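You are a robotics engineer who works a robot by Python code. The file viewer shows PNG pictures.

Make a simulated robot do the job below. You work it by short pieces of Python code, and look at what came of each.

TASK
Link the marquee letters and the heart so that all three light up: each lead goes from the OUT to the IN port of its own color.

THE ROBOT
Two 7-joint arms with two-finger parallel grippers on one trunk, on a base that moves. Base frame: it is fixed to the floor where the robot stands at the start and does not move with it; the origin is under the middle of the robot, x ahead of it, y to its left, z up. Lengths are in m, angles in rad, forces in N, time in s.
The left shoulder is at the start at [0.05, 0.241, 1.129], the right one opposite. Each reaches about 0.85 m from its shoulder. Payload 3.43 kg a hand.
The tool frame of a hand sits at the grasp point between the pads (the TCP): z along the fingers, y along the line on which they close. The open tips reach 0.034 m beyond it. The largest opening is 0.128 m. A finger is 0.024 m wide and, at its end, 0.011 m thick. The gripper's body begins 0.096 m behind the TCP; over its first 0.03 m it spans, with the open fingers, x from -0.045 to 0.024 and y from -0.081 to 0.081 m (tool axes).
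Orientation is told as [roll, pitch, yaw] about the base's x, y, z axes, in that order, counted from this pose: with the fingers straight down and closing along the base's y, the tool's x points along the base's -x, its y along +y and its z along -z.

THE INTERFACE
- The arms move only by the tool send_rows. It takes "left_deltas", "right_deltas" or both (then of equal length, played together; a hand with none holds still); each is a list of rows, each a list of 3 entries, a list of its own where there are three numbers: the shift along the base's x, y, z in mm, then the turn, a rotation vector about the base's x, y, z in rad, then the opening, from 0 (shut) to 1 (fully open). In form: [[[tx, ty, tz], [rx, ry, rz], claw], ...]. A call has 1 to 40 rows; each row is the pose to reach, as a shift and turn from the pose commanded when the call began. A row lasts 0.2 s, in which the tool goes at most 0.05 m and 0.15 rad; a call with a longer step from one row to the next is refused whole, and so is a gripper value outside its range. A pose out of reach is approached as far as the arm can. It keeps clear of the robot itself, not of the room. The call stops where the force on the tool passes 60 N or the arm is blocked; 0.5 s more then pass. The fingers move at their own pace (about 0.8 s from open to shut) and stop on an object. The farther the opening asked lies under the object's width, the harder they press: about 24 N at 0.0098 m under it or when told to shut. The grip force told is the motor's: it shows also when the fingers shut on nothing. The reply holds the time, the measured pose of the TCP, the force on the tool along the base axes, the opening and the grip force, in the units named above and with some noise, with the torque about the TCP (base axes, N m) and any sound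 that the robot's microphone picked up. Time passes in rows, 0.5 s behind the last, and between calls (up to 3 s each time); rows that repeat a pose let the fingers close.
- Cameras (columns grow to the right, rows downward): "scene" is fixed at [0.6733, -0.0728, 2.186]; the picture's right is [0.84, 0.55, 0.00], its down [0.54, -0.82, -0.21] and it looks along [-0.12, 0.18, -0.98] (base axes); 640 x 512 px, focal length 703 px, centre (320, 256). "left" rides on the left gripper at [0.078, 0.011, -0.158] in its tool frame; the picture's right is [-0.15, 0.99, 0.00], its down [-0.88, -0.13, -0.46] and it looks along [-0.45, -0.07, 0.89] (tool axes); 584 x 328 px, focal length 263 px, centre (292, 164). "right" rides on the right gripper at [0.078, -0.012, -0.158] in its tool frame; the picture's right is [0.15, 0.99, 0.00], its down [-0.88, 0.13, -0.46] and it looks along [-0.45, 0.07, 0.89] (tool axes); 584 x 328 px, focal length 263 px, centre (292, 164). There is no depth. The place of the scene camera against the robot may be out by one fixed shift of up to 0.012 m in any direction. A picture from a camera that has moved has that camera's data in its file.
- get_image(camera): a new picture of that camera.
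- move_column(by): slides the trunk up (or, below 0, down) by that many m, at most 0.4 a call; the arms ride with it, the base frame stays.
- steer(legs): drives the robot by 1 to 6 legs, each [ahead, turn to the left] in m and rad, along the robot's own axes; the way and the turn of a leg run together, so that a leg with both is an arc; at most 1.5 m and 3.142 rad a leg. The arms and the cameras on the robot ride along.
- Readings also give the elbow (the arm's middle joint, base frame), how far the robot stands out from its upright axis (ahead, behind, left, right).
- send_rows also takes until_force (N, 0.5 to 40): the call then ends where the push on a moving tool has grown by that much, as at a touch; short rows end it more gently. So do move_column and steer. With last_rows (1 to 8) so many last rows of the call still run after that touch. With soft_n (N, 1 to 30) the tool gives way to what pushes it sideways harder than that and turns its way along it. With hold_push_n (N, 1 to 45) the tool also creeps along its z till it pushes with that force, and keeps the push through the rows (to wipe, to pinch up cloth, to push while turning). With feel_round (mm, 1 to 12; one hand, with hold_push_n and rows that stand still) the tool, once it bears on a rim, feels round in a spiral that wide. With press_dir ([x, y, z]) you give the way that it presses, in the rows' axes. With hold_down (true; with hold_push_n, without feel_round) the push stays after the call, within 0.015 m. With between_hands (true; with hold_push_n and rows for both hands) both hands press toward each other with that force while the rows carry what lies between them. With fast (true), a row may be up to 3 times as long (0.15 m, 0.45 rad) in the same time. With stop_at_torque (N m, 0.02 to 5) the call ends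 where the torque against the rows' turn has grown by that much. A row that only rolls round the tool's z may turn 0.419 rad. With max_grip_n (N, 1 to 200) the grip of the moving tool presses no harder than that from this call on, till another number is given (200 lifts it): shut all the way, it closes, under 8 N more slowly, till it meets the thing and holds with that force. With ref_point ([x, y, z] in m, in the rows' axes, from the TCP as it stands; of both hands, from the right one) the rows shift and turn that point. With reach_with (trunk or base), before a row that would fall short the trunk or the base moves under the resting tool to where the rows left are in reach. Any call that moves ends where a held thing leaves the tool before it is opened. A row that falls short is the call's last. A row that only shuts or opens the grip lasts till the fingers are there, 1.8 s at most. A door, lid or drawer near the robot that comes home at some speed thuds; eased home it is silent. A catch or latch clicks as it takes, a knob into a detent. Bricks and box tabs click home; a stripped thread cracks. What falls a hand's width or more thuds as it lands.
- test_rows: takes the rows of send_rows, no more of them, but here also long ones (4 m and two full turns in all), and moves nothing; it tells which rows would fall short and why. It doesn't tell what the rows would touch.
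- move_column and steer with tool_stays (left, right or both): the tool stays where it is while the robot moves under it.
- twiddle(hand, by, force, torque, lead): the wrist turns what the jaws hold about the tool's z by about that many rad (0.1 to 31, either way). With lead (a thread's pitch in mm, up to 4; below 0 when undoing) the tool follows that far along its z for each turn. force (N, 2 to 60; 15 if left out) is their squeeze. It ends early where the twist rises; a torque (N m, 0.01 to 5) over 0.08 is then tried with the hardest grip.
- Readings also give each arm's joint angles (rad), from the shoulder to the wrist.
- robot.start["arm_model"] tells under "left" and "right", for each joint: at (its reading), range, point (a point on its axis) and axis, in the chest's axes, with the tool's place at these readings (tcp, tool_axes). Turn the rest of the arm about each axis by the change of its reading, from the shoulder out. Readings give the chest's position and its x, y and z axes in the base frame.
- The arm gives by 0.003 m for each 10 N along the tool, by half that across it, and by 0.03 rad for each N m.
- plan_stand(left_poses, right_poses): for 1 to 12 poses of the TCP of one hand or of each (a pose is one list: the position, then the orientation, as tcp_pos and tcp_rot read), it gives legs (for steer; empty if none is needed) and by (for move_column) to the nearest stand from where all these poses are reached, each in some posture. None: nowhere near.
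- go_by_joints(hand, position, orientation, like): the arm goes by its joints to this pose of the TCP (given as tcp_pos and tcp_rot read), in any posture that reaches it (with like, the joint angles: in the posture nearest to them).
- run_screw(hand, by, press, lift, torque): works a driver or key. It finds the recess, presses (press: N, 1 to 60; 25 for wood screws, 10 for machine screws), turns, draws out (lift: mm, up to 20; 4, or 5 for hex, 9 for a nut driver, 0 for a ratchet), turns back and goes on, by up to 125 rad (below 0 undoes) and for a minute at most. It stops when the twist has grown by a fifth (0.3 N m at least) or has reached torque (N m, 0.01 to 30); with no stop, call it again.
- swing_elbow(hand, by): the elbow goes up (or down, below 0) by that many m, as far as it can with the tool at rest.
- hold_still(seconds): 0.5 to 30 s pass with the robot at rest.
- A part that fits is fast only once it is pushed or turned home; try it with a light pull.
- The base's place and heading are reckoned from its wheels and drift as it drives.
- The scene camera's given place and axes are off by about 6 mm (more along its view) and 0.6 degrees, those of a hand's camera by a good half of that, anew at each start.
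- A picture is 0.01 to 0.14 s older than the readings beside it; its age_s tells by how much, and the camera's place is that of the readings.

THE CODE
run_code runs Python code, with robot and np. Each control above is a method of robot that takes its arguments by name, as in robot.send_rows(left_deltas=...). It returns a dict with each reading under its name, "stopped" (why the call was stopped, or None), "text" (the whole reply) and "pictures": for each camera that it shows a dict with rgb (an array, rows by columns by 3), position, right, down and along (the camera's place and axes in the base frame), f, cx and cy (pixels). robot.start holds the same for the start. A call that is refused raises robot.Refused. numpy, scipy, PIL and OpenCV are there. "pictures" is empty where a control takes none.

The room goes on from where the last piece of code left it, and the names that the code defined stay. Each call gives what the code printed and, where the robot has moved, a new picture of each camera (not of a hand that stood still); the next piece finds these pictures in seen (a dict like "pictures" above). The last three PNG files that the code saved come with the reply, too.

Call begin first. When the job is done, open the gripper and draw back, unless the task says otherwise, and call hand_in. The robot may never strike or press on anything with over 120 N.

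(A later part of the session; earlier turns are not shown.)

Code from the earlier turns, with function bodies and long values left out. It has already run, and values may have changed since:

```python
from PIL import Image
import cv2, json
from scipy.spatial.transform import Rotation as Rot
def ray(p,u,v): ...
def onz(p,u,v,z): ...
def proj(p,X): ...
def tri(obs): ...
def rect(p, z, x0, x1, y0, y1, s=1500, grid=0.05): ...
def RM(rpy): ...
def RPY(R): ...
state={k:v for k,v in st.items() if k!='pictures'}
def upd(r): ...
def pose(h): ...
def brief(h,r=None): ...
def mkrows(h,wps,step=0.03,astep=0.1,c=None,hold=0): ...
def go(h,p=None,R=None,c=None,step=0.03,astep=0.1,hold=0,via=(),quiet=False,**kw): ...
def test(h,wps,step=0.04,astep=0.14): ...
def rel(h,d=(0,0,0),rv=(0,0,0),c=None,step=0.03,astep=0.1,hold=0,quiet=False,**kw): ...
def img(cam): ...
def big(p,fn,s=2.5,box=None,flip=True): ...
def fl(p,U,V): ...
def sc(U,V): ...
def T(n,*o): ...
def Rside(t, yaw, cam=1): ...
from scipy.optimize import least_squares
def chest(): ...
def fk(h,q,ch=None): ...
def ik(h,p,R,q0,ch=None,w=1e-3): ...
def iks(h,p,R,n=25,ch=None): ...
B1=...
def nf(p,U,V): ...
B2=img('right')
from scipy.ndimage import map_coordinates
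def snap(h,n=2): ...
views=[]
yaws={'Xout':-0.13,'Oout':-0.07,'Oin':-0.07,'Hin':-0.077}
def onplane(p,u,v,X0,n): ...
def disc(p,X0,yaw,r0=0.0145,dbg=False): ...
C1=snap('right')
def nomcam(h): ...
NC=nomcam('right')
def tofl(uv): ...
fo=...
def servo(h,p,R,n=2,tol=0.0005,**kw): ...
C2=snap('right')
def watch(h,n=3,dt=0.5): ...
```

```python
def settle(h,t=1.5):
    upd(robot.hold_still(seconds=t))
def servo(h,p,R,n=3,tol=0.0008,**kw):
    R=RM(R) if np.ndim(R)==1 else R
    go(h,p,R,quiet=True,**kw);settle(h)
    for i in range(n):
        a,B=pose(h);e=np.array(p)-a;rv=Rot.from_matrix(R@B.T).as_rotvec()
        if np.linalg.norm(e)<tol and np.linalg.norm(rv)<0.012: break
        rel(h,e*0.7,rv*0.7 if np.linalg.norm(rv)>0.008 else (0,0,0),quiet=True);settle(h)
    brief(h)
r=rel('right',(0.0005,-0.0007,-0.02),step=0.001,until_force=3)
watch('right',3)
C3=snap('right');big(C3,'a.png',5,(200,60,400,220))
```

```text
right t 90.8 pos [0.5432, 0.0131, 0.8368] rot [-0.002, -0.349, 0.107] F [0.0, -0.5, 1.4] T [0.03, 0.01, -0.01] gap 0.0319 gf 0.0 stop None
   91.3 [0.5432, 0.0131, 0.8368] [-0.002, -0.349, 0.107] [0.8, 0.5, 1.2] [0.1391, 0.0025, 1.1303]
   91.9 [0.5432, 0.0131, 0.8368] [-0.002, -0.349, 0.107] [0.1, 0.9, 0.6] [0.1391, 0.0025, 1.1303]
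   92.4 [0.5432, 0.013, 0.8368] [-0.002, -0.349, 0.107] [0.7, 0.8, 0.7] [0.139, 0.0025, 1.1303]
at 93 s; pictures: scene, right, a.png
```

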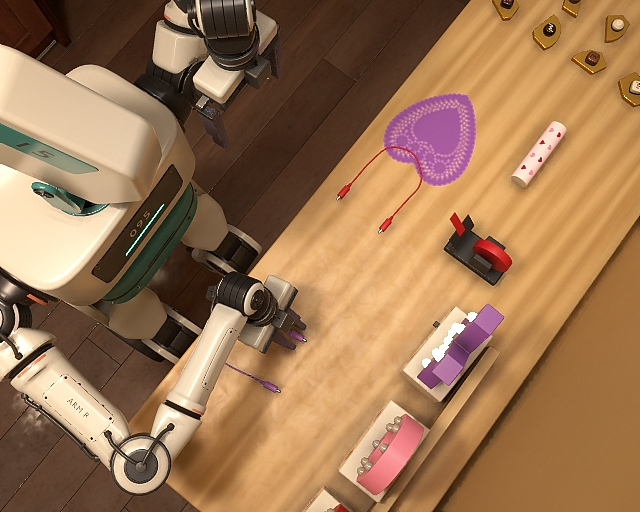

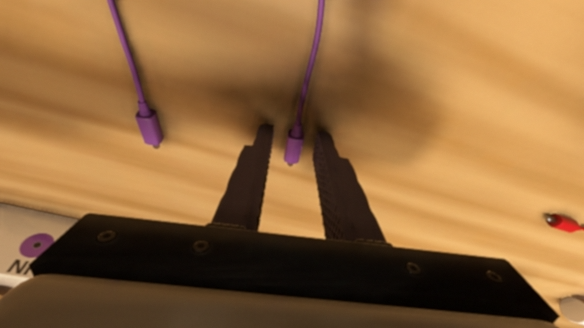

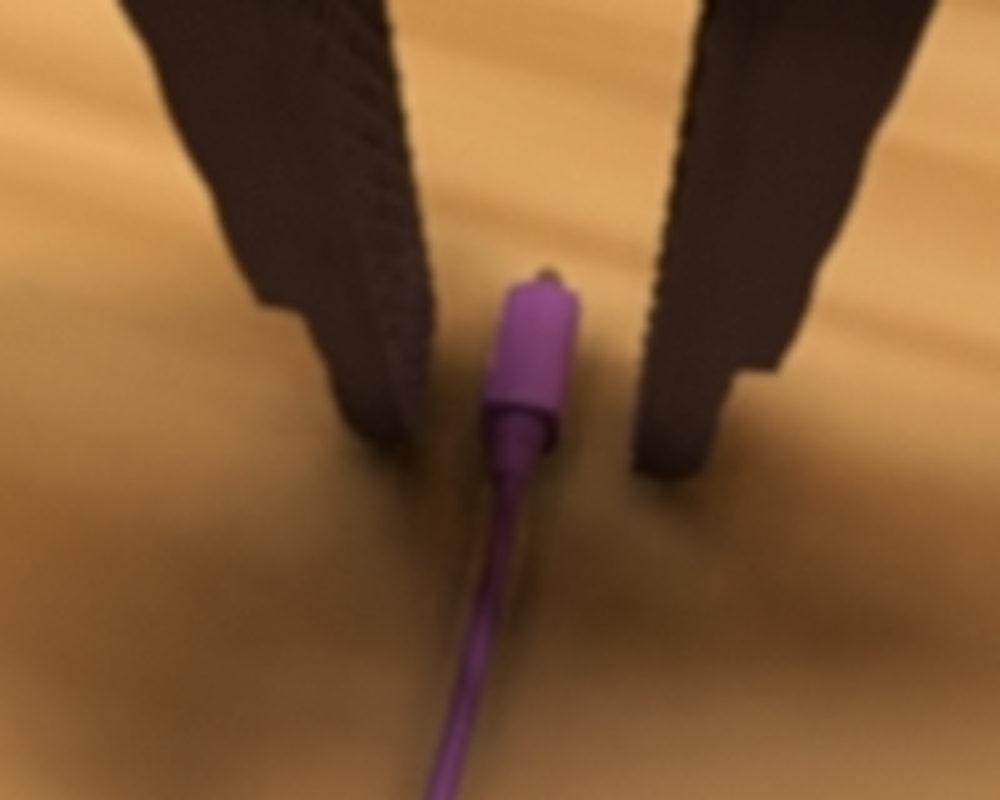

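```python
rel('right',(0,0,0.0005),quiet=True)
rel('right',c=0.08,hold=2)
rel('right',c=0.0,hold=3)
C4=snap('right');big(C4,'a.png',8,(240,90,350,200))
rel('right',(0,0,0.032),step=0.008)
C5=snap('right');big(C5,'b.png',8,(240,90,350,200));brief('right')
```

```text
right t 94.8 pos [0.5457, 0.0109, 0.8354] rot [-0.002, -0.349, 0.107] F [0.5, 0.3, -0.3] T [0.01, 0.04, 0.01] gap 0.0126 gf 5.8 stop None
right t 96.0 pos [0.5457, 0.0109, 0.8354] rot [-0.002, -0.349, 0.107] F [0.6, 0.5, 0.5] T [0.02, -0.02, 0.02] gap 0.0119 gf 21.7 stop None
right t 98.2 pos [0.5444, 0.0111, 0.868] rot [-0.002, -0.349, 0.107] F [-0.8, -0.3, 0.0] T [0.01, 0.01, 0.03] gap 0.0119 gf 21.0 stop None
right t 99.2 pos [0.5435, 0.0111, 0.8654] rot [-0.002, -0.349, 0.107] F [-0.4, -0.3, -0.4] T [0.01, -0.01, -0.01] gap 0.0119 gf 21.7 stop None
at 99 s; pictures: scene, right, a.png, b.png
```

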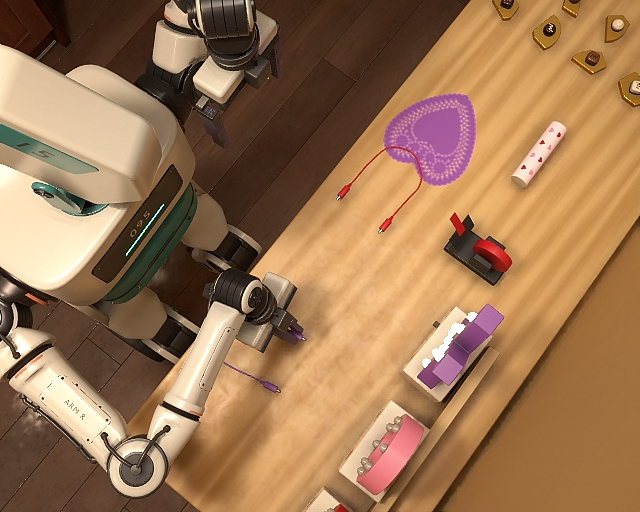

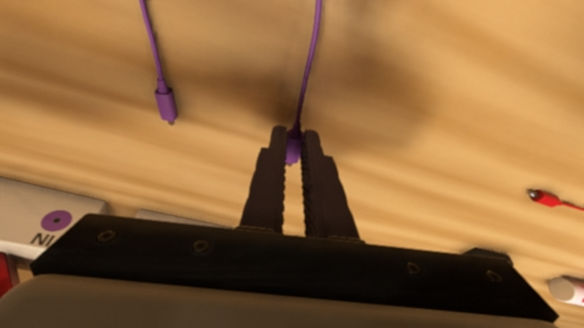

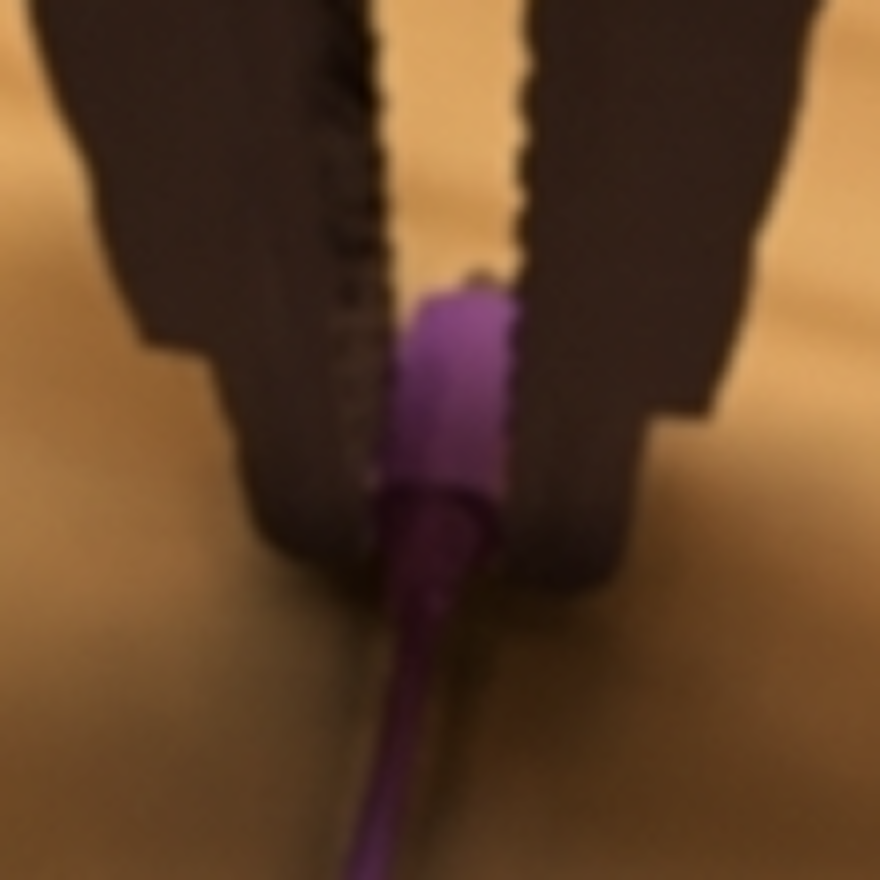

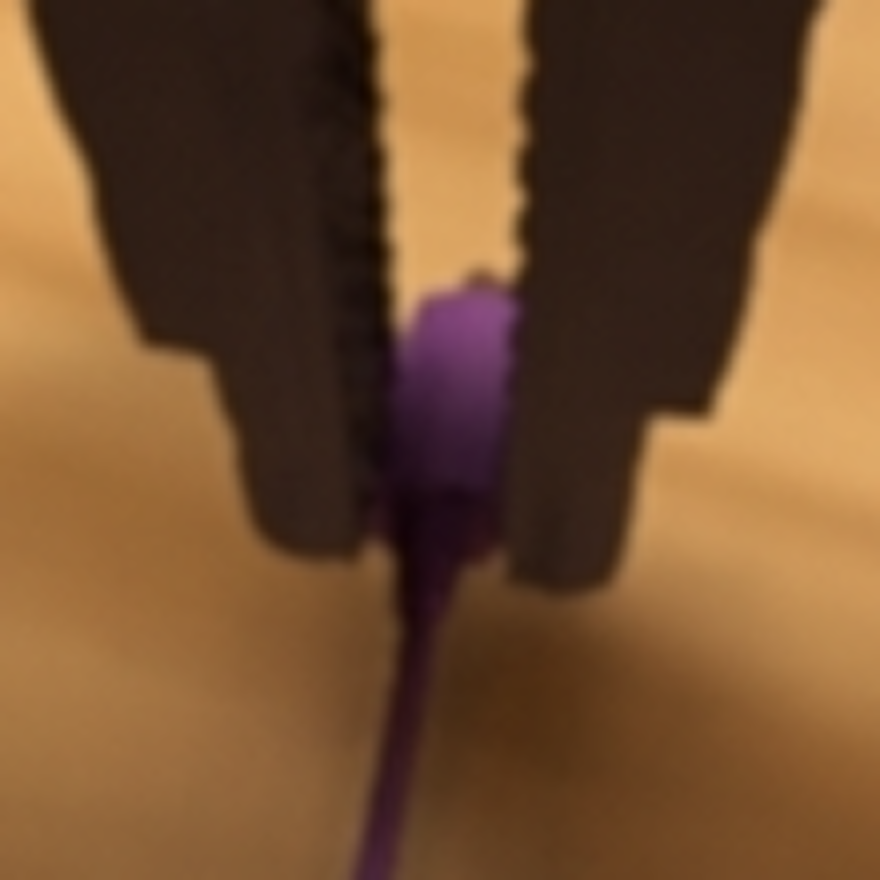

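```python
ports={'Xout':np.array([0.7613,0.0965,0.841]),'Oout':np.array([0.7655,-0.028,0.841]),'Oin':np.array([0.7607,-0.116,0.841]),'Hin':np.array([0.755,-0.222,0.841])}
def disc(p,X0,yaw,r0=0.0136,nmin=22):
    e1=np.array([-np.sin(yaw),np.cos(yaw),0]);e2=np.array([0,0,1.])
    im=p.get('f32',p['rgb'].astype(np.float32));G=im[...,1]
    C=X0.copy();res=None
    for it in range(5):
        uv=proj(p,C)
        if not(8<uv[0]<576 and 8<uv[1]<260): return None
        pts=[];w=0.008 if it<3 else 0.004
        for a in np.arange(0,2*np.pi,np.pi/24):
            rs=np.linspace(r0-w,r0+w,57);d=np.cos(a)*e1+np.sin(a)*e2
            UV=np.array([proj(p,C+r*d) for r in rs])
            if UV[:,0].min()<1 or UV[:,0].max()>582 or UV[:,1].min()<1: continue
            g=map_coordinates(G,[UV[:,1],UV[:,0]],order=1)
            lo,hi=np.median(g[:6]),np.median(g[-6:])
            if hi-lo<35 or hi<80: continue
            k=np.argmax(g>(lo+hi)/2)
            if k==0: continue
            rr=rs[k-1]+(rs[k]-rs[k-1])*((lo+hi)/2-g[k-1])/(g[k]-g[k-1])
            pts.append([rr*np.cos(a),rr*np.sin(a)])
        if len(pts)<(10 if it<2 else nmin): return None
        pts=np.array(pts)
        s=least_squares(lambda x:np.linalg.norm(pts-x[:2],axis=1)-x[2],[0,0,r0],loss='soft_l1',f_scale=2e-4)
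        C=C+s.x[0]*e1+s.x[1]*e2;res=(proj(p,C),s.x[2],len(pts),np.std(s.fun))
    return res
def collect(vs):
    obs=[]
    for i,v in enumerate(vs):
        for k in ports:
            d=disc(v,ports[k],yaws[k])
            if d and d[2]>=36 and d[3]<4e-4: obs.append((i,k,d[0],d[1]))
    return obs
def corr(p,x):
    M=np.stack([p['right'],p['down'],p['along']],1)
    M2=M@Rot.from_rotvec(x[3:6]).as_matrix()
    q=dict(p);q['position']=p['position']+M@x[:3];q['right'],q['down'],q['along']=M2.T
    return q
def ba(vs,obs,h):
    ks=sorted(set(o[1] for o in obs));s_=1 if h=='right' else -1
    NC=nomcam(h)
    def f(x):
        cs=[corr(v,x[:6]) for v in vs];r=[]
        for i,k,uv,_ in obs: r+=list((proj(cs[i],x[6+3*ks.index(k):9+3*ks.index(k)])-uv)/0.4)
        r+=list(x[:3]/0.003)+list(x[3:6]/0.006)
        c=corr(NC,x[:6])
        for sx,sy,g,U,V in FO[h]:
            r+=list((proj(c,[sx*0.0112,sy*(g/2+0.0012),0.034])-np.array(fl(None,U,V)[1:]))/1.2)
        return np.array(r)
    s=least_squares(f,np.r_[np.zeros(6),np.concatenate([ports[k] for k in ks])],loss='soft_l1')
    cov=np.linalg.inv(s.jac.T@s.jac)
    print('mount',s.x[:6],'+-',np.sqrt(np.diag(cov))[:6],'rms px',0.4*np.std(s.fun[:2*len(obs)]))
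    for j,k in enumerate(ks): print(k,s.x[6+3*j:9+3*j],np.sqrt(np.diag(cov))[6+3*j:9+3*j])
    return s.x[:6],{k:s.x[6+3*j:9+3*j] for j,k in enumerate(ks)}
FO={'right':fo}
vsR=views+[C1,C2,C3,C4,C5]
obs=collect(vsR);print([(o[0],o[1],round(o[3]*1e3,2)) for o in obs])
mR,pR=ba(vsR,obs,'right')
def rectface(p,X0,yaw,w=0.1,h0=-0.05,h1=0.045,s=6000):
    e1=np.array([-np.sin(yaw),np.cos(yaw),0])
    a,b=np.meshgrid(w-np.arange(int(2*w*s))/s,h1-np.arange(int((h1-h0)*s))/s)
    d=X0+a[...,None]*e1+b[...,None]*np.array([0,0,1.])-p['position']
    zz=d@p['along'];u=p['cx']+p['f']*(d@p['right'])/zz;v=p['cy']+p['f']*(d@p['down'])/zz
    out=cv2.remap(np.ascontiguousarray(p['rgb']),u.astype(np.float32),v.astype(np.float32),cv2.INTER_CUBIC);o2=out.copy()
    for z in np.arange(np.ceil(h0*100-1e-6)/100,h1,0.01): r=int(round((h1-z)*s));cv2.line(o2,(0,r),(out.shape[1],r),(0,255,255),1)
    for y in np.arange(-np.floor(w*100)/100,w,0.01): c=int(round((w-y)*s));cv2.line(o2,(c,0),(c,out.shape[0]),(0,255,255),1)
    return (0.7*out+0.3*o2).astype(np.uint8)
Image.fromarray(np.vstack([rectface(corr(views[3],mR),pR['Oout'],-0.06),rectface(corr(views[1],mR),pR['Oin'],-0.06)])).save('a.png')
```

```text
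[(0, 'Xout', np.float64(13.32)), (0, 'Oin', np.float64(13.37)), (0, 'Hin', np.float64(13.89)), (1, 'Xout', np.float64(13.31)), (1, 'Oin', np.float64(13.45)), (1, 'Hin', np.float64(14.07)), (2, 'Xout', np.float64(13.51)), (2, 'Oin', np.float64(13.4)), (2, 'Hin', np.float64(13.91)), (3, 'Oout', np.float64(13.4)), (3, 'Hin', np.float64(14.25)), (4, 'Xout', np.float64(13.2)), (4, 'Oout', np.float64(13.49)), (4, 'Hin', np.float64(14.16)), (5, 'Oin', np.float64(13.36)), (5, 'Hin', np.float64(14.0)), (6, 'Hin', np.float64(14.06)), (9, 'Hin', np.float64(14.09))]
mount [-0.0009 -0.0001  0.002   0.0049 -0.0007  0.0034] +- [0.0007 0.001  0.0007 0.0043 0.0027 0.0015] rms px 0.4244664401414226
Hin [ 0.749  -0.225   0.8392] [0.0011 0.0006 0.001 ]
Oin [ 0.7612 -0.1174  0.8391] [0.0012 0.0006 0.001 ]
Oout [ 0.7654 -0.0286  0.8415] [0.0026 0.0008 0.0016]
Xout [0.7628 0.0952 0.8405] [0.0017 0.0009 0.0012]
at 99 s; pictures: a.png
```

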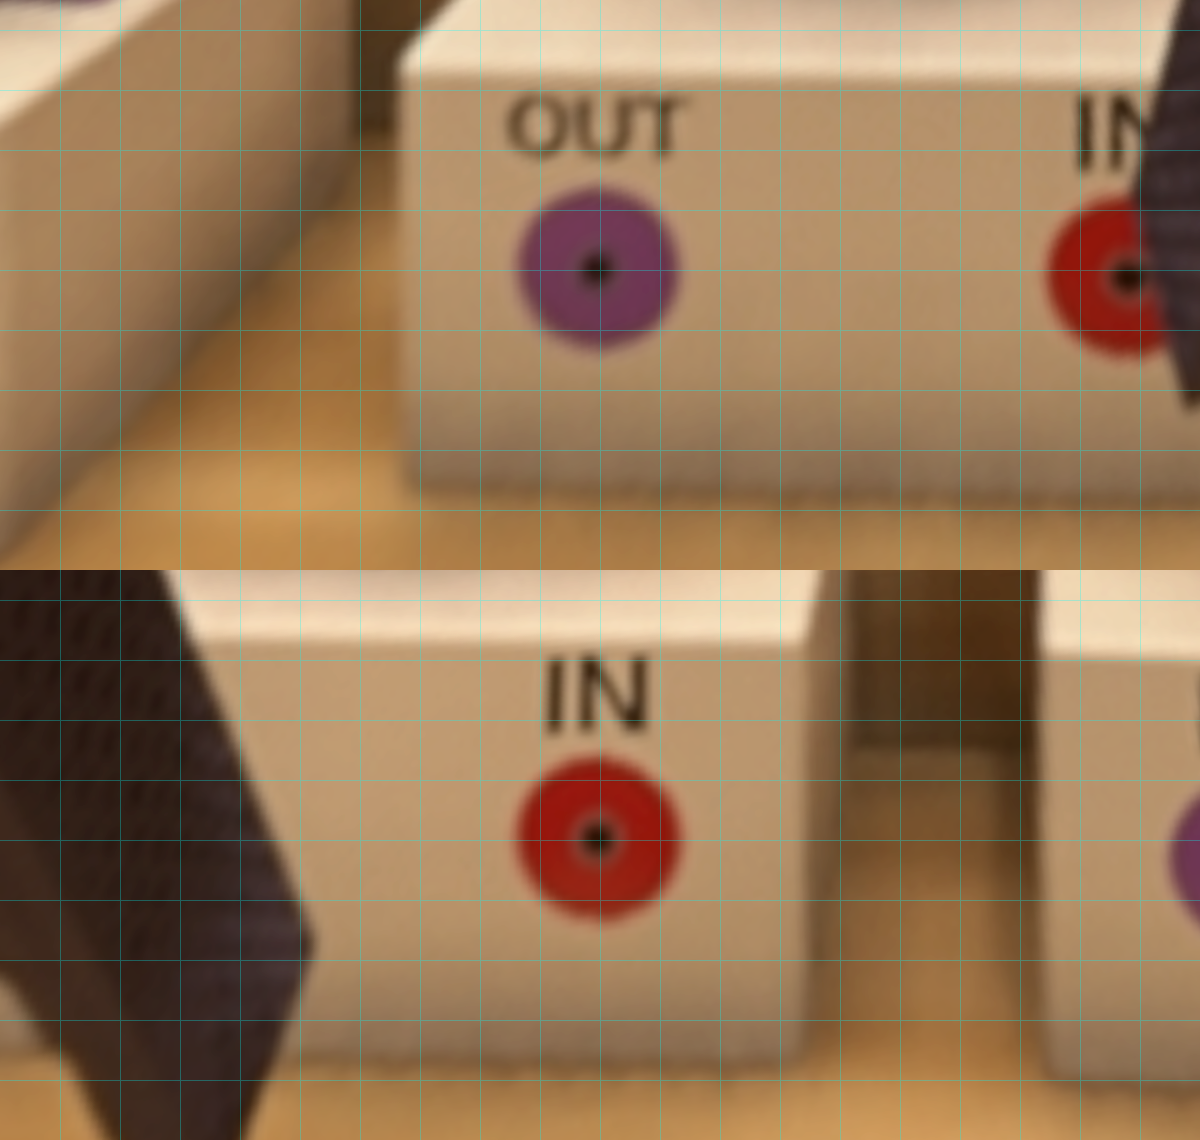

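```python
ports.update(pR);yaws.update(Oout=-0.055,Oin=-0.055)
def hd(y): return np.array([np.cos(y),np.sin(y),0])
def lat(y): return np.array([-np.sin(y),np.cos(y),0])
yw=-0.055
tgt=ports['Oout']-hd(yw)*(0.0341+0.012);tgt[2]=0.867
servo('right',tgt,[0,-0.349,yw],step=0.012)
D1=snap('right');big(D1,'a.png',8,(240,100,350,210));print(tgt)
```

```text
right t 110.0 pos [0.7189, -0.0264, 0.8673] rot [0.0, -0.356, -0.054] F [0.1, -1.0, -0.3] T [-0.02, -0.01, 0.04] gap 0.0119 gf 21.1 stop None
[ 0.7194 -0.026   0.867 ]
at 111 s; pictures: scene, right, a.png
```

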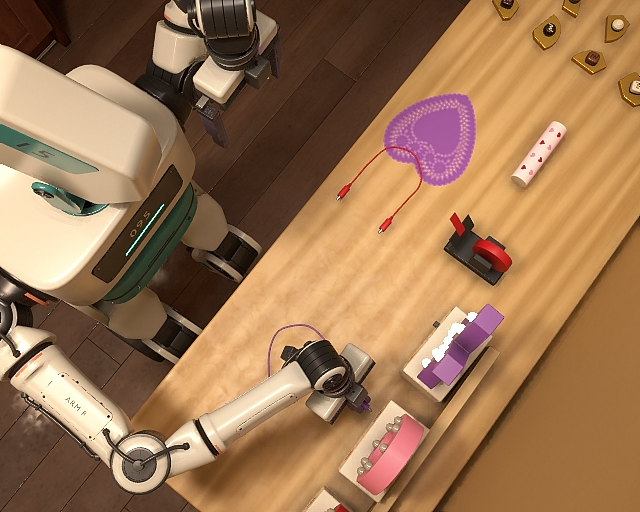

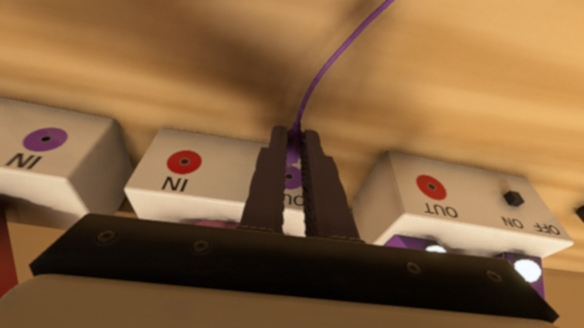

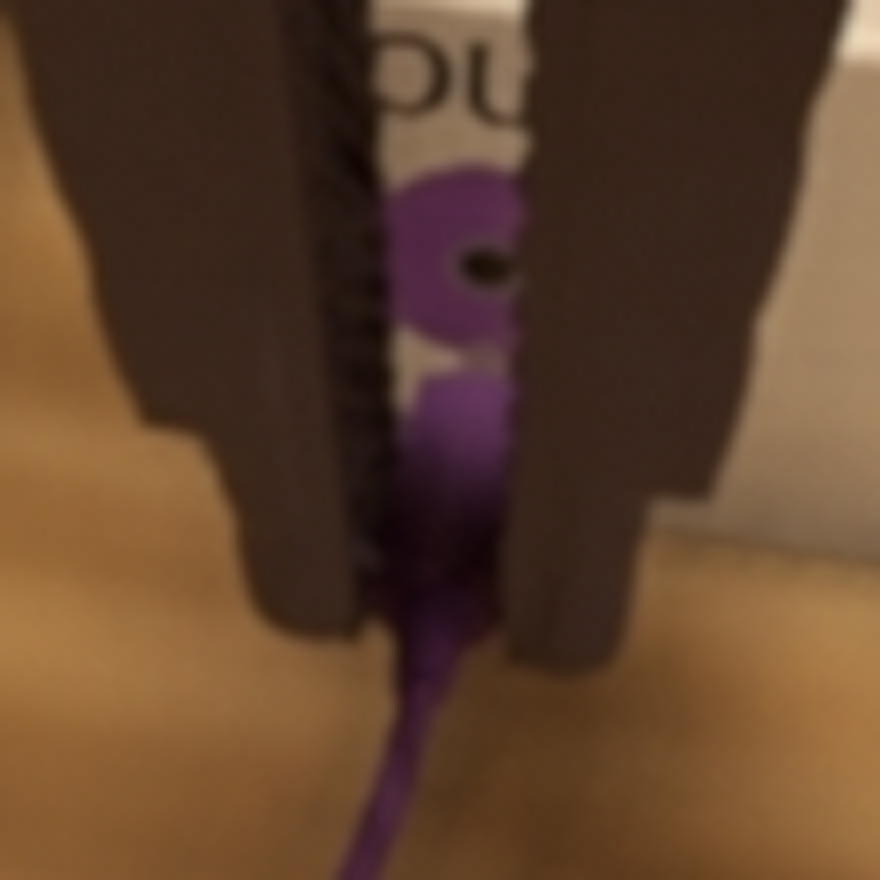

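```python
def crop_uv(U,V,box,s):
    W=(box[2]-box[0])*s;H=(box[3]-box[1])*s
    return box[0]+(W-1-U+0.5)/s-0.5, box[1]+(H-1-V+0.5)/s-0.5
tipuv=crop_uv(481,275,(240,90,350,200),8)
c=corr(C4,mR);tp=onz(c,*tipuv,0.808);print('tip at pick',tp,'rel',(tp-C4['tcp'])@hd(0.107),(tp-C4['tcp'])@lat(0.107))
tipT=C4['R'].T@(tp-C4['tcp']);print(tipT)
c=corr(D1,mR)
tip=D1['tcp']+D1['R']@tipT
hole=onplane(c,*crop_uv(487,266,(240,100,350,210),8),ports['Oout'],hd(yw))
print('tip',tip,proj(c,tip),tipuv,'hole',hole,'ahead',(hole-tip)@hd(yw),'lat',(hole-tip)@lat(yw),'up',(hole-tip)[2])
for k in('Oin','Hin','Xout'):
    d=disc(c,ports[k],yaws[k]);print(k,d,onplane(c,*d[0],ports[k],hd(yaws[k])) if d else None)
```

```text
tip at pick [0.5782 0.0168 0.808 ] rel 0.03294803497512349 0.0023610648285370584
[-0.0216  0.0024  0.037 ]
tip [ 0.7521 -0.0257  0.8401] [291.3724 165.6208] (289.3125, 165.0625) hole [ 0.7655 -0.027   0.8405] ahead 0.013429255329917776 lat -0.0006073844183658212 up 0.0003965711621038981
Oin (array([184.0732, 161.3646]), np.float64(0.013639472926668783), 48, np.float64(0.00013362862796623468)) [ 0.7612 -0.1165  0.838 ]
Hin (array([ 45.3935, 138.6903]), np.float64(0.014194620740495026), 48, np.float64(0.00036562235396533834)) [ 0.7491 -0.2246  0.8378]
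Xout (array([430.8777, 186.5725]), np.float64(0.013447414612056794), 48, np.float64(0.00010619996015907611)) [0.7631 0.0973 0.84  ]
at 111 s; pictures: none, as the robot has not moved
```

```python
def CM(c): return np.stack([c['right'],c['down'],c['along']],1)
c=corr(C4,mR);tipC=CM(c).T@(tp-c['position']);print(tipC)
for v in(C3,C4,C5,D1): print(v['R'].T@(v['position']-v['tcp']),v['R'].T@v['along'])
def offs(v,m,tipC,holeuv,k):
    c=corr(v,m);tip=c['position']+CM(c)@tipC;y=yaws[k]
    hole=onplane(c,*holeuv,ports[k],hd(y));e=hole-tip
    print('tip',tip,'hole',hole,'ahead %.4f lat %.4f up %.4f'%(e@hd(y),e@lat(y),e[2]));return e
e=offs(D1,mR,tipC,crop_uv(487,266,(240,100,350,210),8),'Oout')
```

```text
[-0.0022  0.0009  0.219 ]
[ 0.0766 -0.0109 -0.1575] [-0.453   0.0678  0.8889]
[ 0.0787 -0.0091 -0.1596] [-0.4529  0.0672  0.889 ]
[ 0.0769 -0.0111 -0.1595] [-0.453   0.0668  0.889 ]
[ 0.0779 -0.0111 -0.158 ] [-0.452   0.0688  0.8893]
tip [ 0.7532 -0.0274  0.8387] hole [ 0.7655 -0.027   0.8405] ahead 0.0122 lat 0.0010 up 0.0018
at 111 s; pictures: none, as the robot has not moved
```

```python
p0=pose('right')[0]
rel('right',hd(yw)*0.007+lat(yw)*0.001+[0,0,0.0013],step=0.002);settle('right');brief('right')
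D2=snap('right');big(D2,'a.png',12,(260,135,325,200))
r=rel('right',hd(yw)*0.009,step=0.0005,until_force=3)
D3=snap('right');big(D3,'b.png',12,(260,135,325,200));brief('right')
```

```text
right t 112.2 pos [0.7274, -0.0258, 0.8692] rot [0.002, -0.356, -0.054] F [-0.3, 0.3, -0.5] T [-0.02, 0.01, 0.01] gap 0.0119 gf 21.8 stop None
right t 113.7 pos [0.7272, -0.0258, 0.8691] rot [0.0, -0.356, -0.054] F [0.2, -0.6, 0.0] T [0.03, 0.02, 0.02] gap 0.0119 gf 21.8 stop None
right t 118.5 pos [0.7356, -0.0256, 0.8691] rot [0.002, -0.355, -0.052] F [-2.3, 0.0, 0.7] T [-0.01, 0.03, -0.02] gap 0.0119 gf 21.4 stop None
right t 119.5 pos [0.7357, -0.0256, 0.8691] rot [0.002, -0.355, -0.052] F [-2.7, 2.2, 0.3] T [0.01, 0.05, 0.0] gap 0.0119 gf 21.2 stop None
at 120 s; pictures: scene, right, a.png, b.png
```

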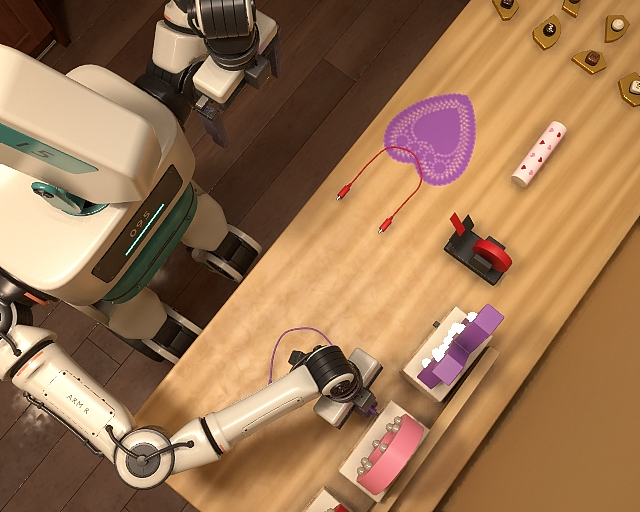

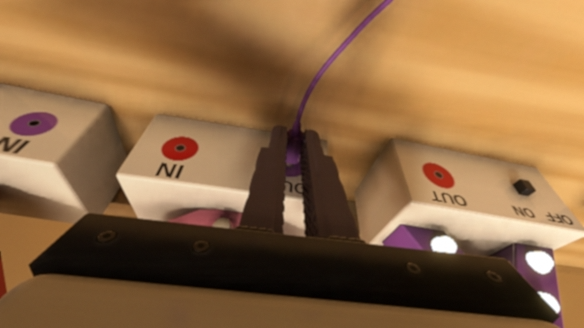

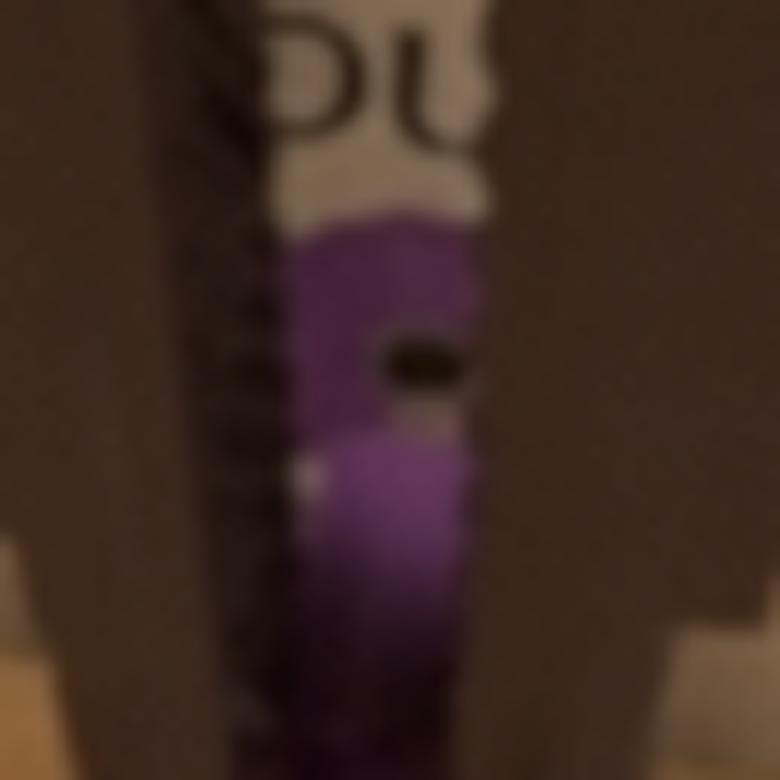

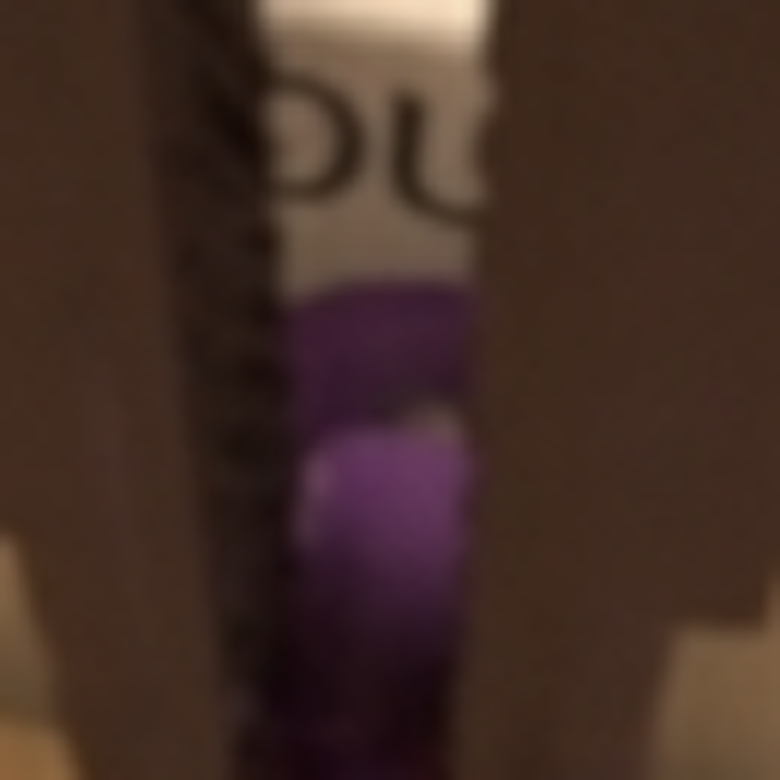

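```python
rel('right',lat(yw)*0.0004,quiet=True)
for i in range(8):
    r=rel('right',hd(yw)*0.0015,hold=2)
    if np.array(r['right_ft_force'])@hd(yw)<-18: break
D4=snap('right');big(D4,'b.png',12,(260,135,325,200));brief('right')
print(r['text'])
```

```text
right t 120.6 pos [0.735, -0.0261, 0.8691] rot [-0.001, -0.348, -0.056] F [-4.7, -0.6, 0.6] T [0.01, 0.08, -0.03] gap 0.0119 gf 21.4 stop None
right t 121.3 pos [0.7373, -0.026, 0.8687] rot [-0.001, -0.348, -0.056] F [-6.1, -0.7, 2.7] T [-0.05, 0.1, -0.05] gap 0.0119 gf 21.8 stop None
right t 122.0 pos [0.736, -0.0249, 0.8689] rot [-0.001, -0.347, -0.055] F [-7.7, -0.7, 2.6] T [-0.08, 0.1, 0.0] gap 0.0119 gf 21.4 stop None
right t 122.7 pos [0.7363, -0.025, 0.8689] rot [-0.002, -0.345, -0.052] F [-7.8, -1.0, 2.5] T [-0.01, 0.14, -0.05] gap 0.0119 gf 21.1 stop None
right t 123.4 pos [0.7391, -0.0265, 0.8697] rot [-0.003, -0.341, -0.057] F [-10.1, -1.0, 1.7] T [-0.06, 0.29, -0.1] gap 0.0119 gf 21.8 stop None
right t 124.1 pos [0.741, -0.0264, 0.8697] rot [-0.003, -0.343, -0.054] F [-9.1, -0.9, 0.6] T [-0.01, 0.18, -0.05] gap 0.0119 gf 21.7 stop None
   >> heard: snap
right t 124.8 pos [0.7426, -0.0263, 0.869] rot [0.0, -0.342, -0.055] F [-11.2, -0.8, 2.3] T [-0.03, 0.2, -0.11] gap 0.0119 gf 21.2 stop None
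right t 125.5 pos [0.7426, -0.0263, 0.869] rot [-0.003, -0.341, -0.058] F [-12.7, -1.2, 2.8] T [-0.06, 0.24, -0.14] gap 0.0119 gf 21.3 stop None
right t 126.5 pos [0.7427, -0.0262, 0.869] rot [-0.003, -0.341, -0.058] F [-12.8, -1.8, 3.6] T [-0.06, 0.21, -0.11] gap 0.0119 gf 20.9 stop None
time: 125.5
left_tcp_pos: [0.3296, 0.2373, 1.2169]
left_tcp_rot: [-0.002, -0.004, -0.004]
left_ft_force: [0.2, -0.3, -1.3]
left_mean force: [0.26, 0.03, 0.17]
left_torque: [0.0, 0.01, 0.0]
left_finger_gap: 0.128
left_grasp_force: 0.1
left_joint angles: [0.264, 2.342, 0.737, 2.047, -0.358, 1.848, -2.255]
left_elbow: [0.1449, 0.4562, 1.3527]
right_tcp_pos: [0.7426, -0.0263, 0.869]
right_tcp_rot: [-0.003, -0.341, -0.058]
right_ft_force: [-12.7, -1.2, 2.8]
right_mean force: [-12.67, -1.59, 3.65]
right_torque: [-0.06, 0.24, -0.14]
right_finger_gap: 0.0119
right_grasp_force: 21.3
right_joint angles: [1.48, 0.155, -1.559, 1.201, -1.96, 1.389, -2.009]
right_elbow: [0.4958, -0.269, 1.1015]
right joints allow a turn about the tool's z of: [5.411, -1.047]
trunk travel left (down, up): [-0.301, 0.1]
robot x, y, heading: [0.1416, -0.0003, -0.004]
stands out: [0.626, 0.28, 0.527, 0.33]
chest position: [0.1379, 0.0025, 1.1308]
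chest axes: [[1.0, -0.0051, 0.0015], [0.0051, 1.0, 0.0002], [-0.0015, -0.0002, 1.0]]
at 127 s; pictures: scene, right, b.png
```

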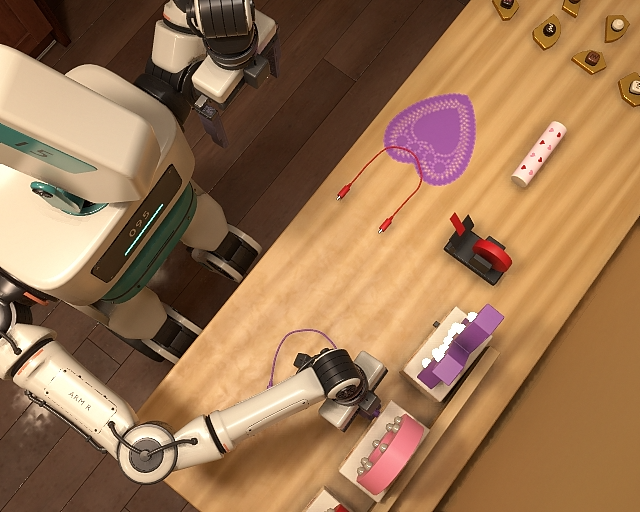

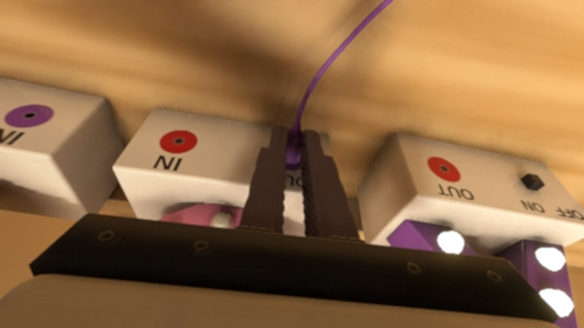

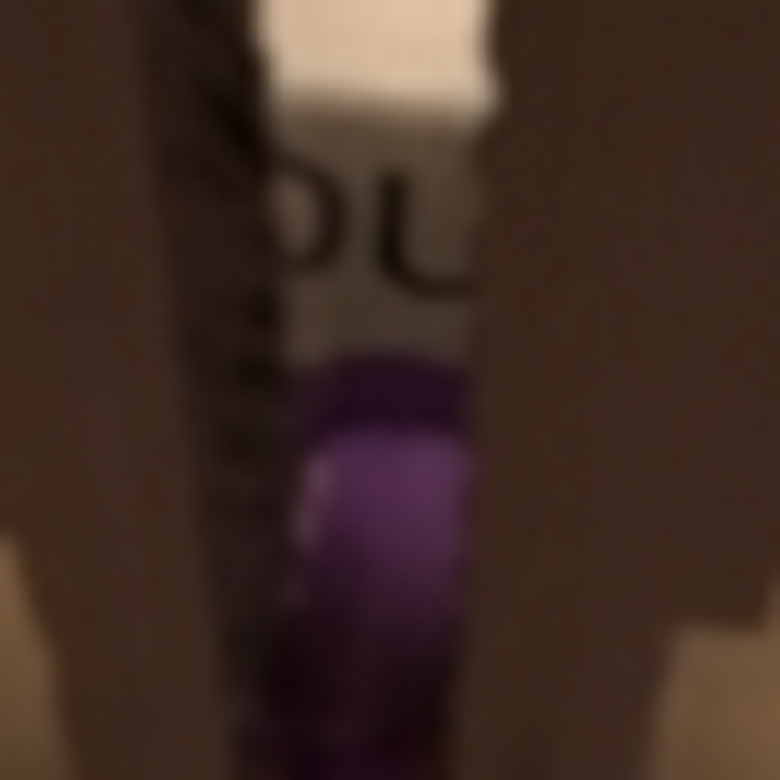

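```python
rel('right',hd(yw)*0.002,hold=3)
rel('right',-hd(yw)*0.004+[0,0,0.0008],hold=3,step=0.002)
for i in range(8):
    r=rel('right',-hd(yw)*0.0012,hold=3)
    if np.array(r['right_mean force'])@hd(yw)>1.5: break
```

```text
right t 127.4 pos [0.7438, -0.0252, 0.869] rot [-0.004, -0.338, -0.055] F [-14.4, -2.4, 2.8] T [-0.12, 0.31, -0.17] gap 0.0119 gf 21.2 stop None
right t 128.7 pos [0.7435, -0.0254, 0.8687] rot [0.001, -0.347, -0.056] F [-5.7, -0.2, 2.4] T [0.01, 0.14, -0.07] gap 0.0119 gf 21.3 stop None
right t 129.6 pos [0.7434, -0.0254, 0.8687] rot [0.002, -0.35, -0.056] F [-3.1, 0.6, 0.5] T [-0.02, 0.1, -0.04] gap 0.0119 gf 21.4 stop None
right t 130.5 pos [0.7433, -0.0255, 0.8686] rot [0.002, -0.35, -0.054] F [-2.7, 1.6, -0.5] T [0.01, 0.08, 0.02] gap 0.0119 gf 20.8 stop None
right t 131.8 pos [0.7421, -0.0263, 0.8693] rot [0.0, -0.354, -0.055] F [1.3, -1.1, -0.4] T [-0.01, 0.0, -0.07] gap 0.0119 gf 21.7 stop None
right t 132.7 pos [0.742, -0.0262, 0.8692] rot [-0.001, -0.358, -0.058] F [4.1, -1.0, -0.2] T [-0.03, -0.07, -0.04] gap 0.0119 gf 21.6 stop None
at 133 s; pictures: scene
```

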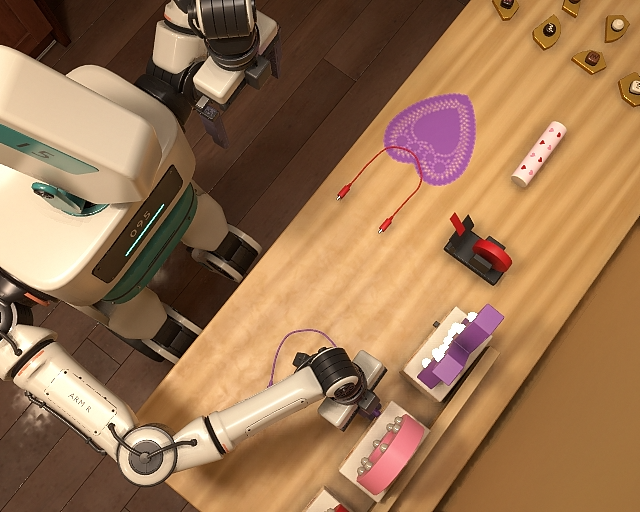

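```python
rel('right',hd(yw)*0.006,hold=3,step=0.002)
rel('right',-hd(yw)*0.0035,hold=2,step=0.002)
rel('right',c=0.25,hold=1)
D5=snap('right');big(D5,'a.png',8,(240,100,350,210))
rel('right',(-0.012,0,0.035),step=0.01)
go('right',[0.62,-0.09,0.92],[0,-0.35,0],step=0.02)
D6=snap('right');big(D6,'b.png')
```

```text
right t 134.0 pos [0.7424, -0.0263, 0.8696] rot [0.001, -0.344, -0.056] F [-6.5, -2.3, 1.4] T [-0.07, 0.14, -0.12] gap 0.0119 gf 21.7 stop None
right t 134.9 pos [0.7422, -0.0264, 0.8694] rot [0.0, -0.351, -0.055] F [-3.7, -0.8, 1.0] T [-0.02, 0.09, -0.05] gap 0.0119 gf 21.0 stop None
right t 136.3 pos [0.7447, -0.025, 0.8691] rot [0.0, -0.351, -0.055] F [-0.3, 1.5, 0.5] T [0.0, 0.03, 0.01] gap 0.0319 gf 0.1 stop None
right t 138.5 pos [0.7318, -0.028, 0.9033] rot [0.0, -0.351, -0.054] F [-0.6, -0.7, 0.9] T [0.01, 0.0, -0.01] gap 0.0319 gf 0.1 stop None
right t 140.4 pos [0.6181, -0.0866, 0.9206] rot [0.004, -0.354, -0.008] F [-0.1, -0.6, 0.8] T [-0.01, -0.01, 0.01] gap 0.0319 gf 0.1 stop None
at 141 s; pictures: scene, right, a.png, b.png
```

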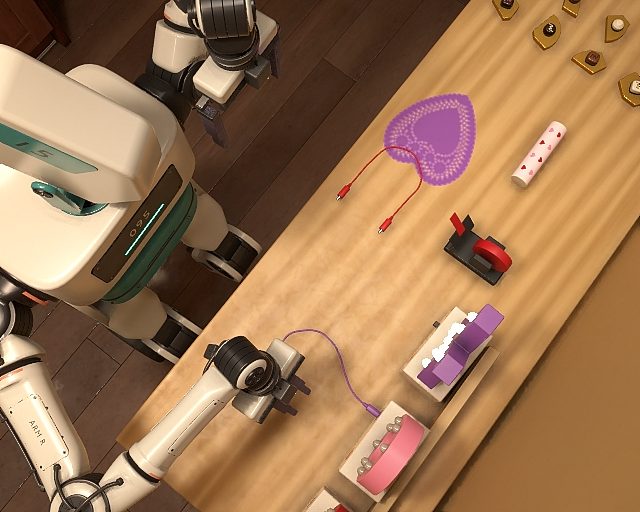

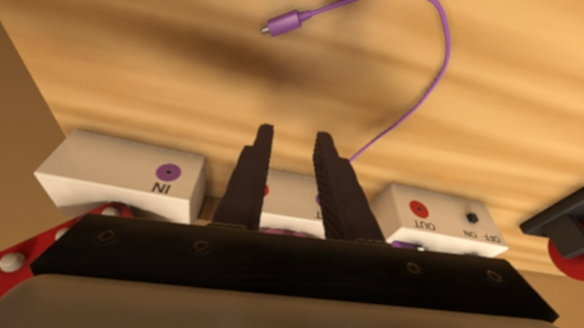

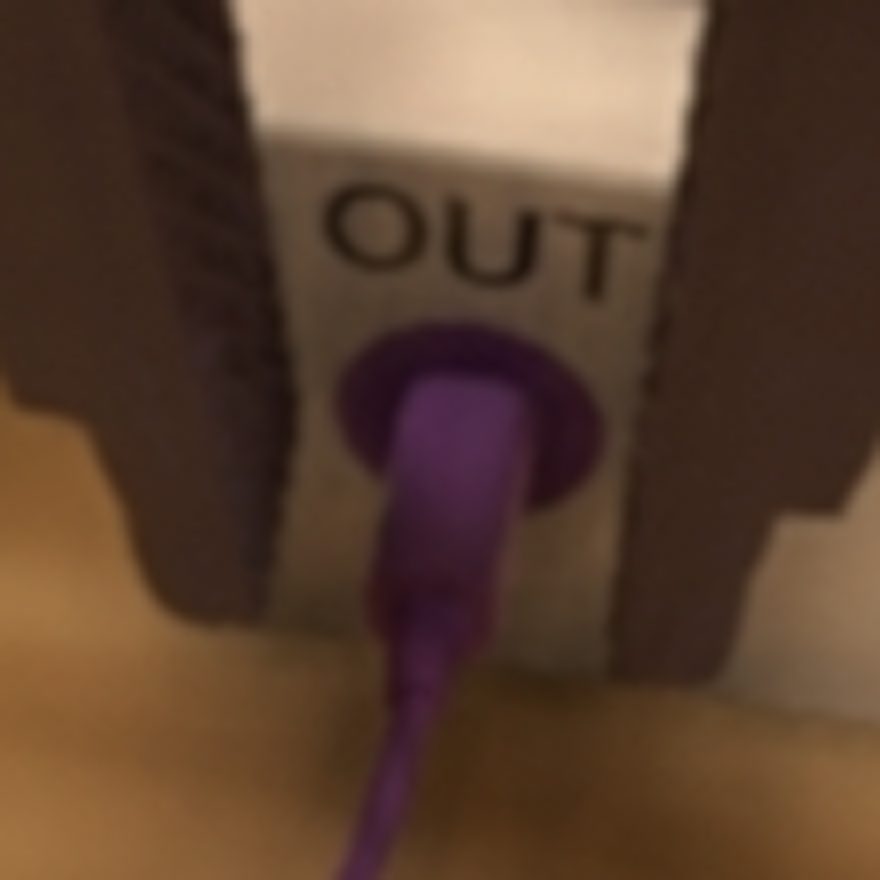

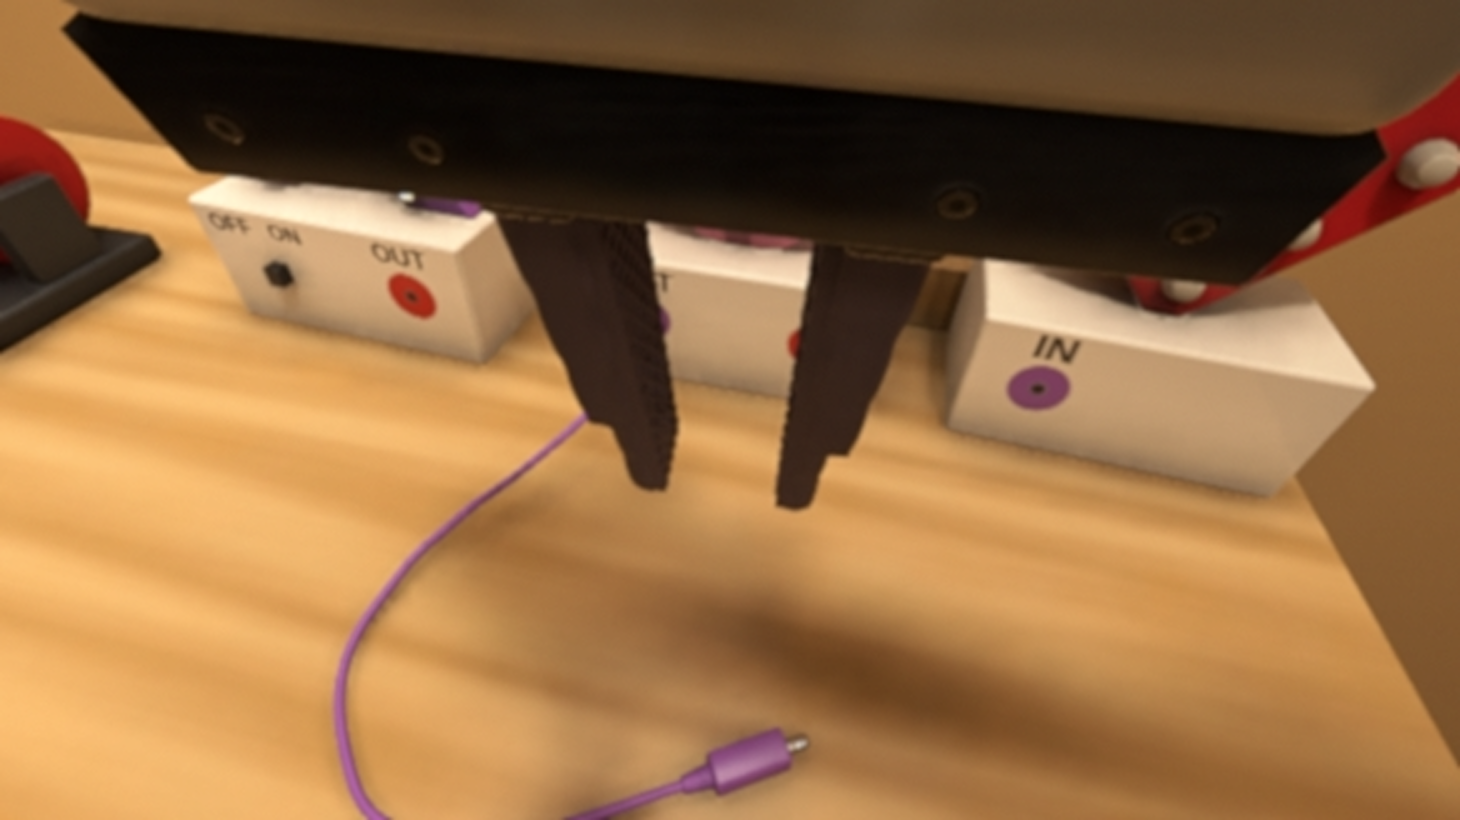

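```python
c=corr(D6,mR)
tp=onz(*fl(c,809,741),0.808);rr=onz(*fl(c,714,775),0.808);sh=onz(*fl(c,786,749),0.808);print(tp,sh,rr)
y2=np.arctan2(*(tp-rr)[[1,0]]);print(y2,np.linalg.norm(tp-rr))
g=tp-hd(y2)*0.035
r=test('right',[([g[0],g[1],0.89],[0,-0.35,y2]),([g[0],g[1],0.836],[0,-0.35,y2]),([g[0],g[1],0.87],[0,-0.35,y2]),([0.70,-0.22,0.869],[0,-0.35,-0.077])])
Image.fromarray(rect(c,0.808,0.52,0.62,-0.15,-0.03,s=8000,grid=0.01)).save('b.png')
```

```text
[ 0.5815 -0.1253  0.808 ] [ 0.5778 -0.1177  0.808 ] [ 0.5663 -0.0948  0.808 ]
-1.1083418443781288 0.03403896372191563
every row is in reach
at 141 s; pictures: scene, b.png
```

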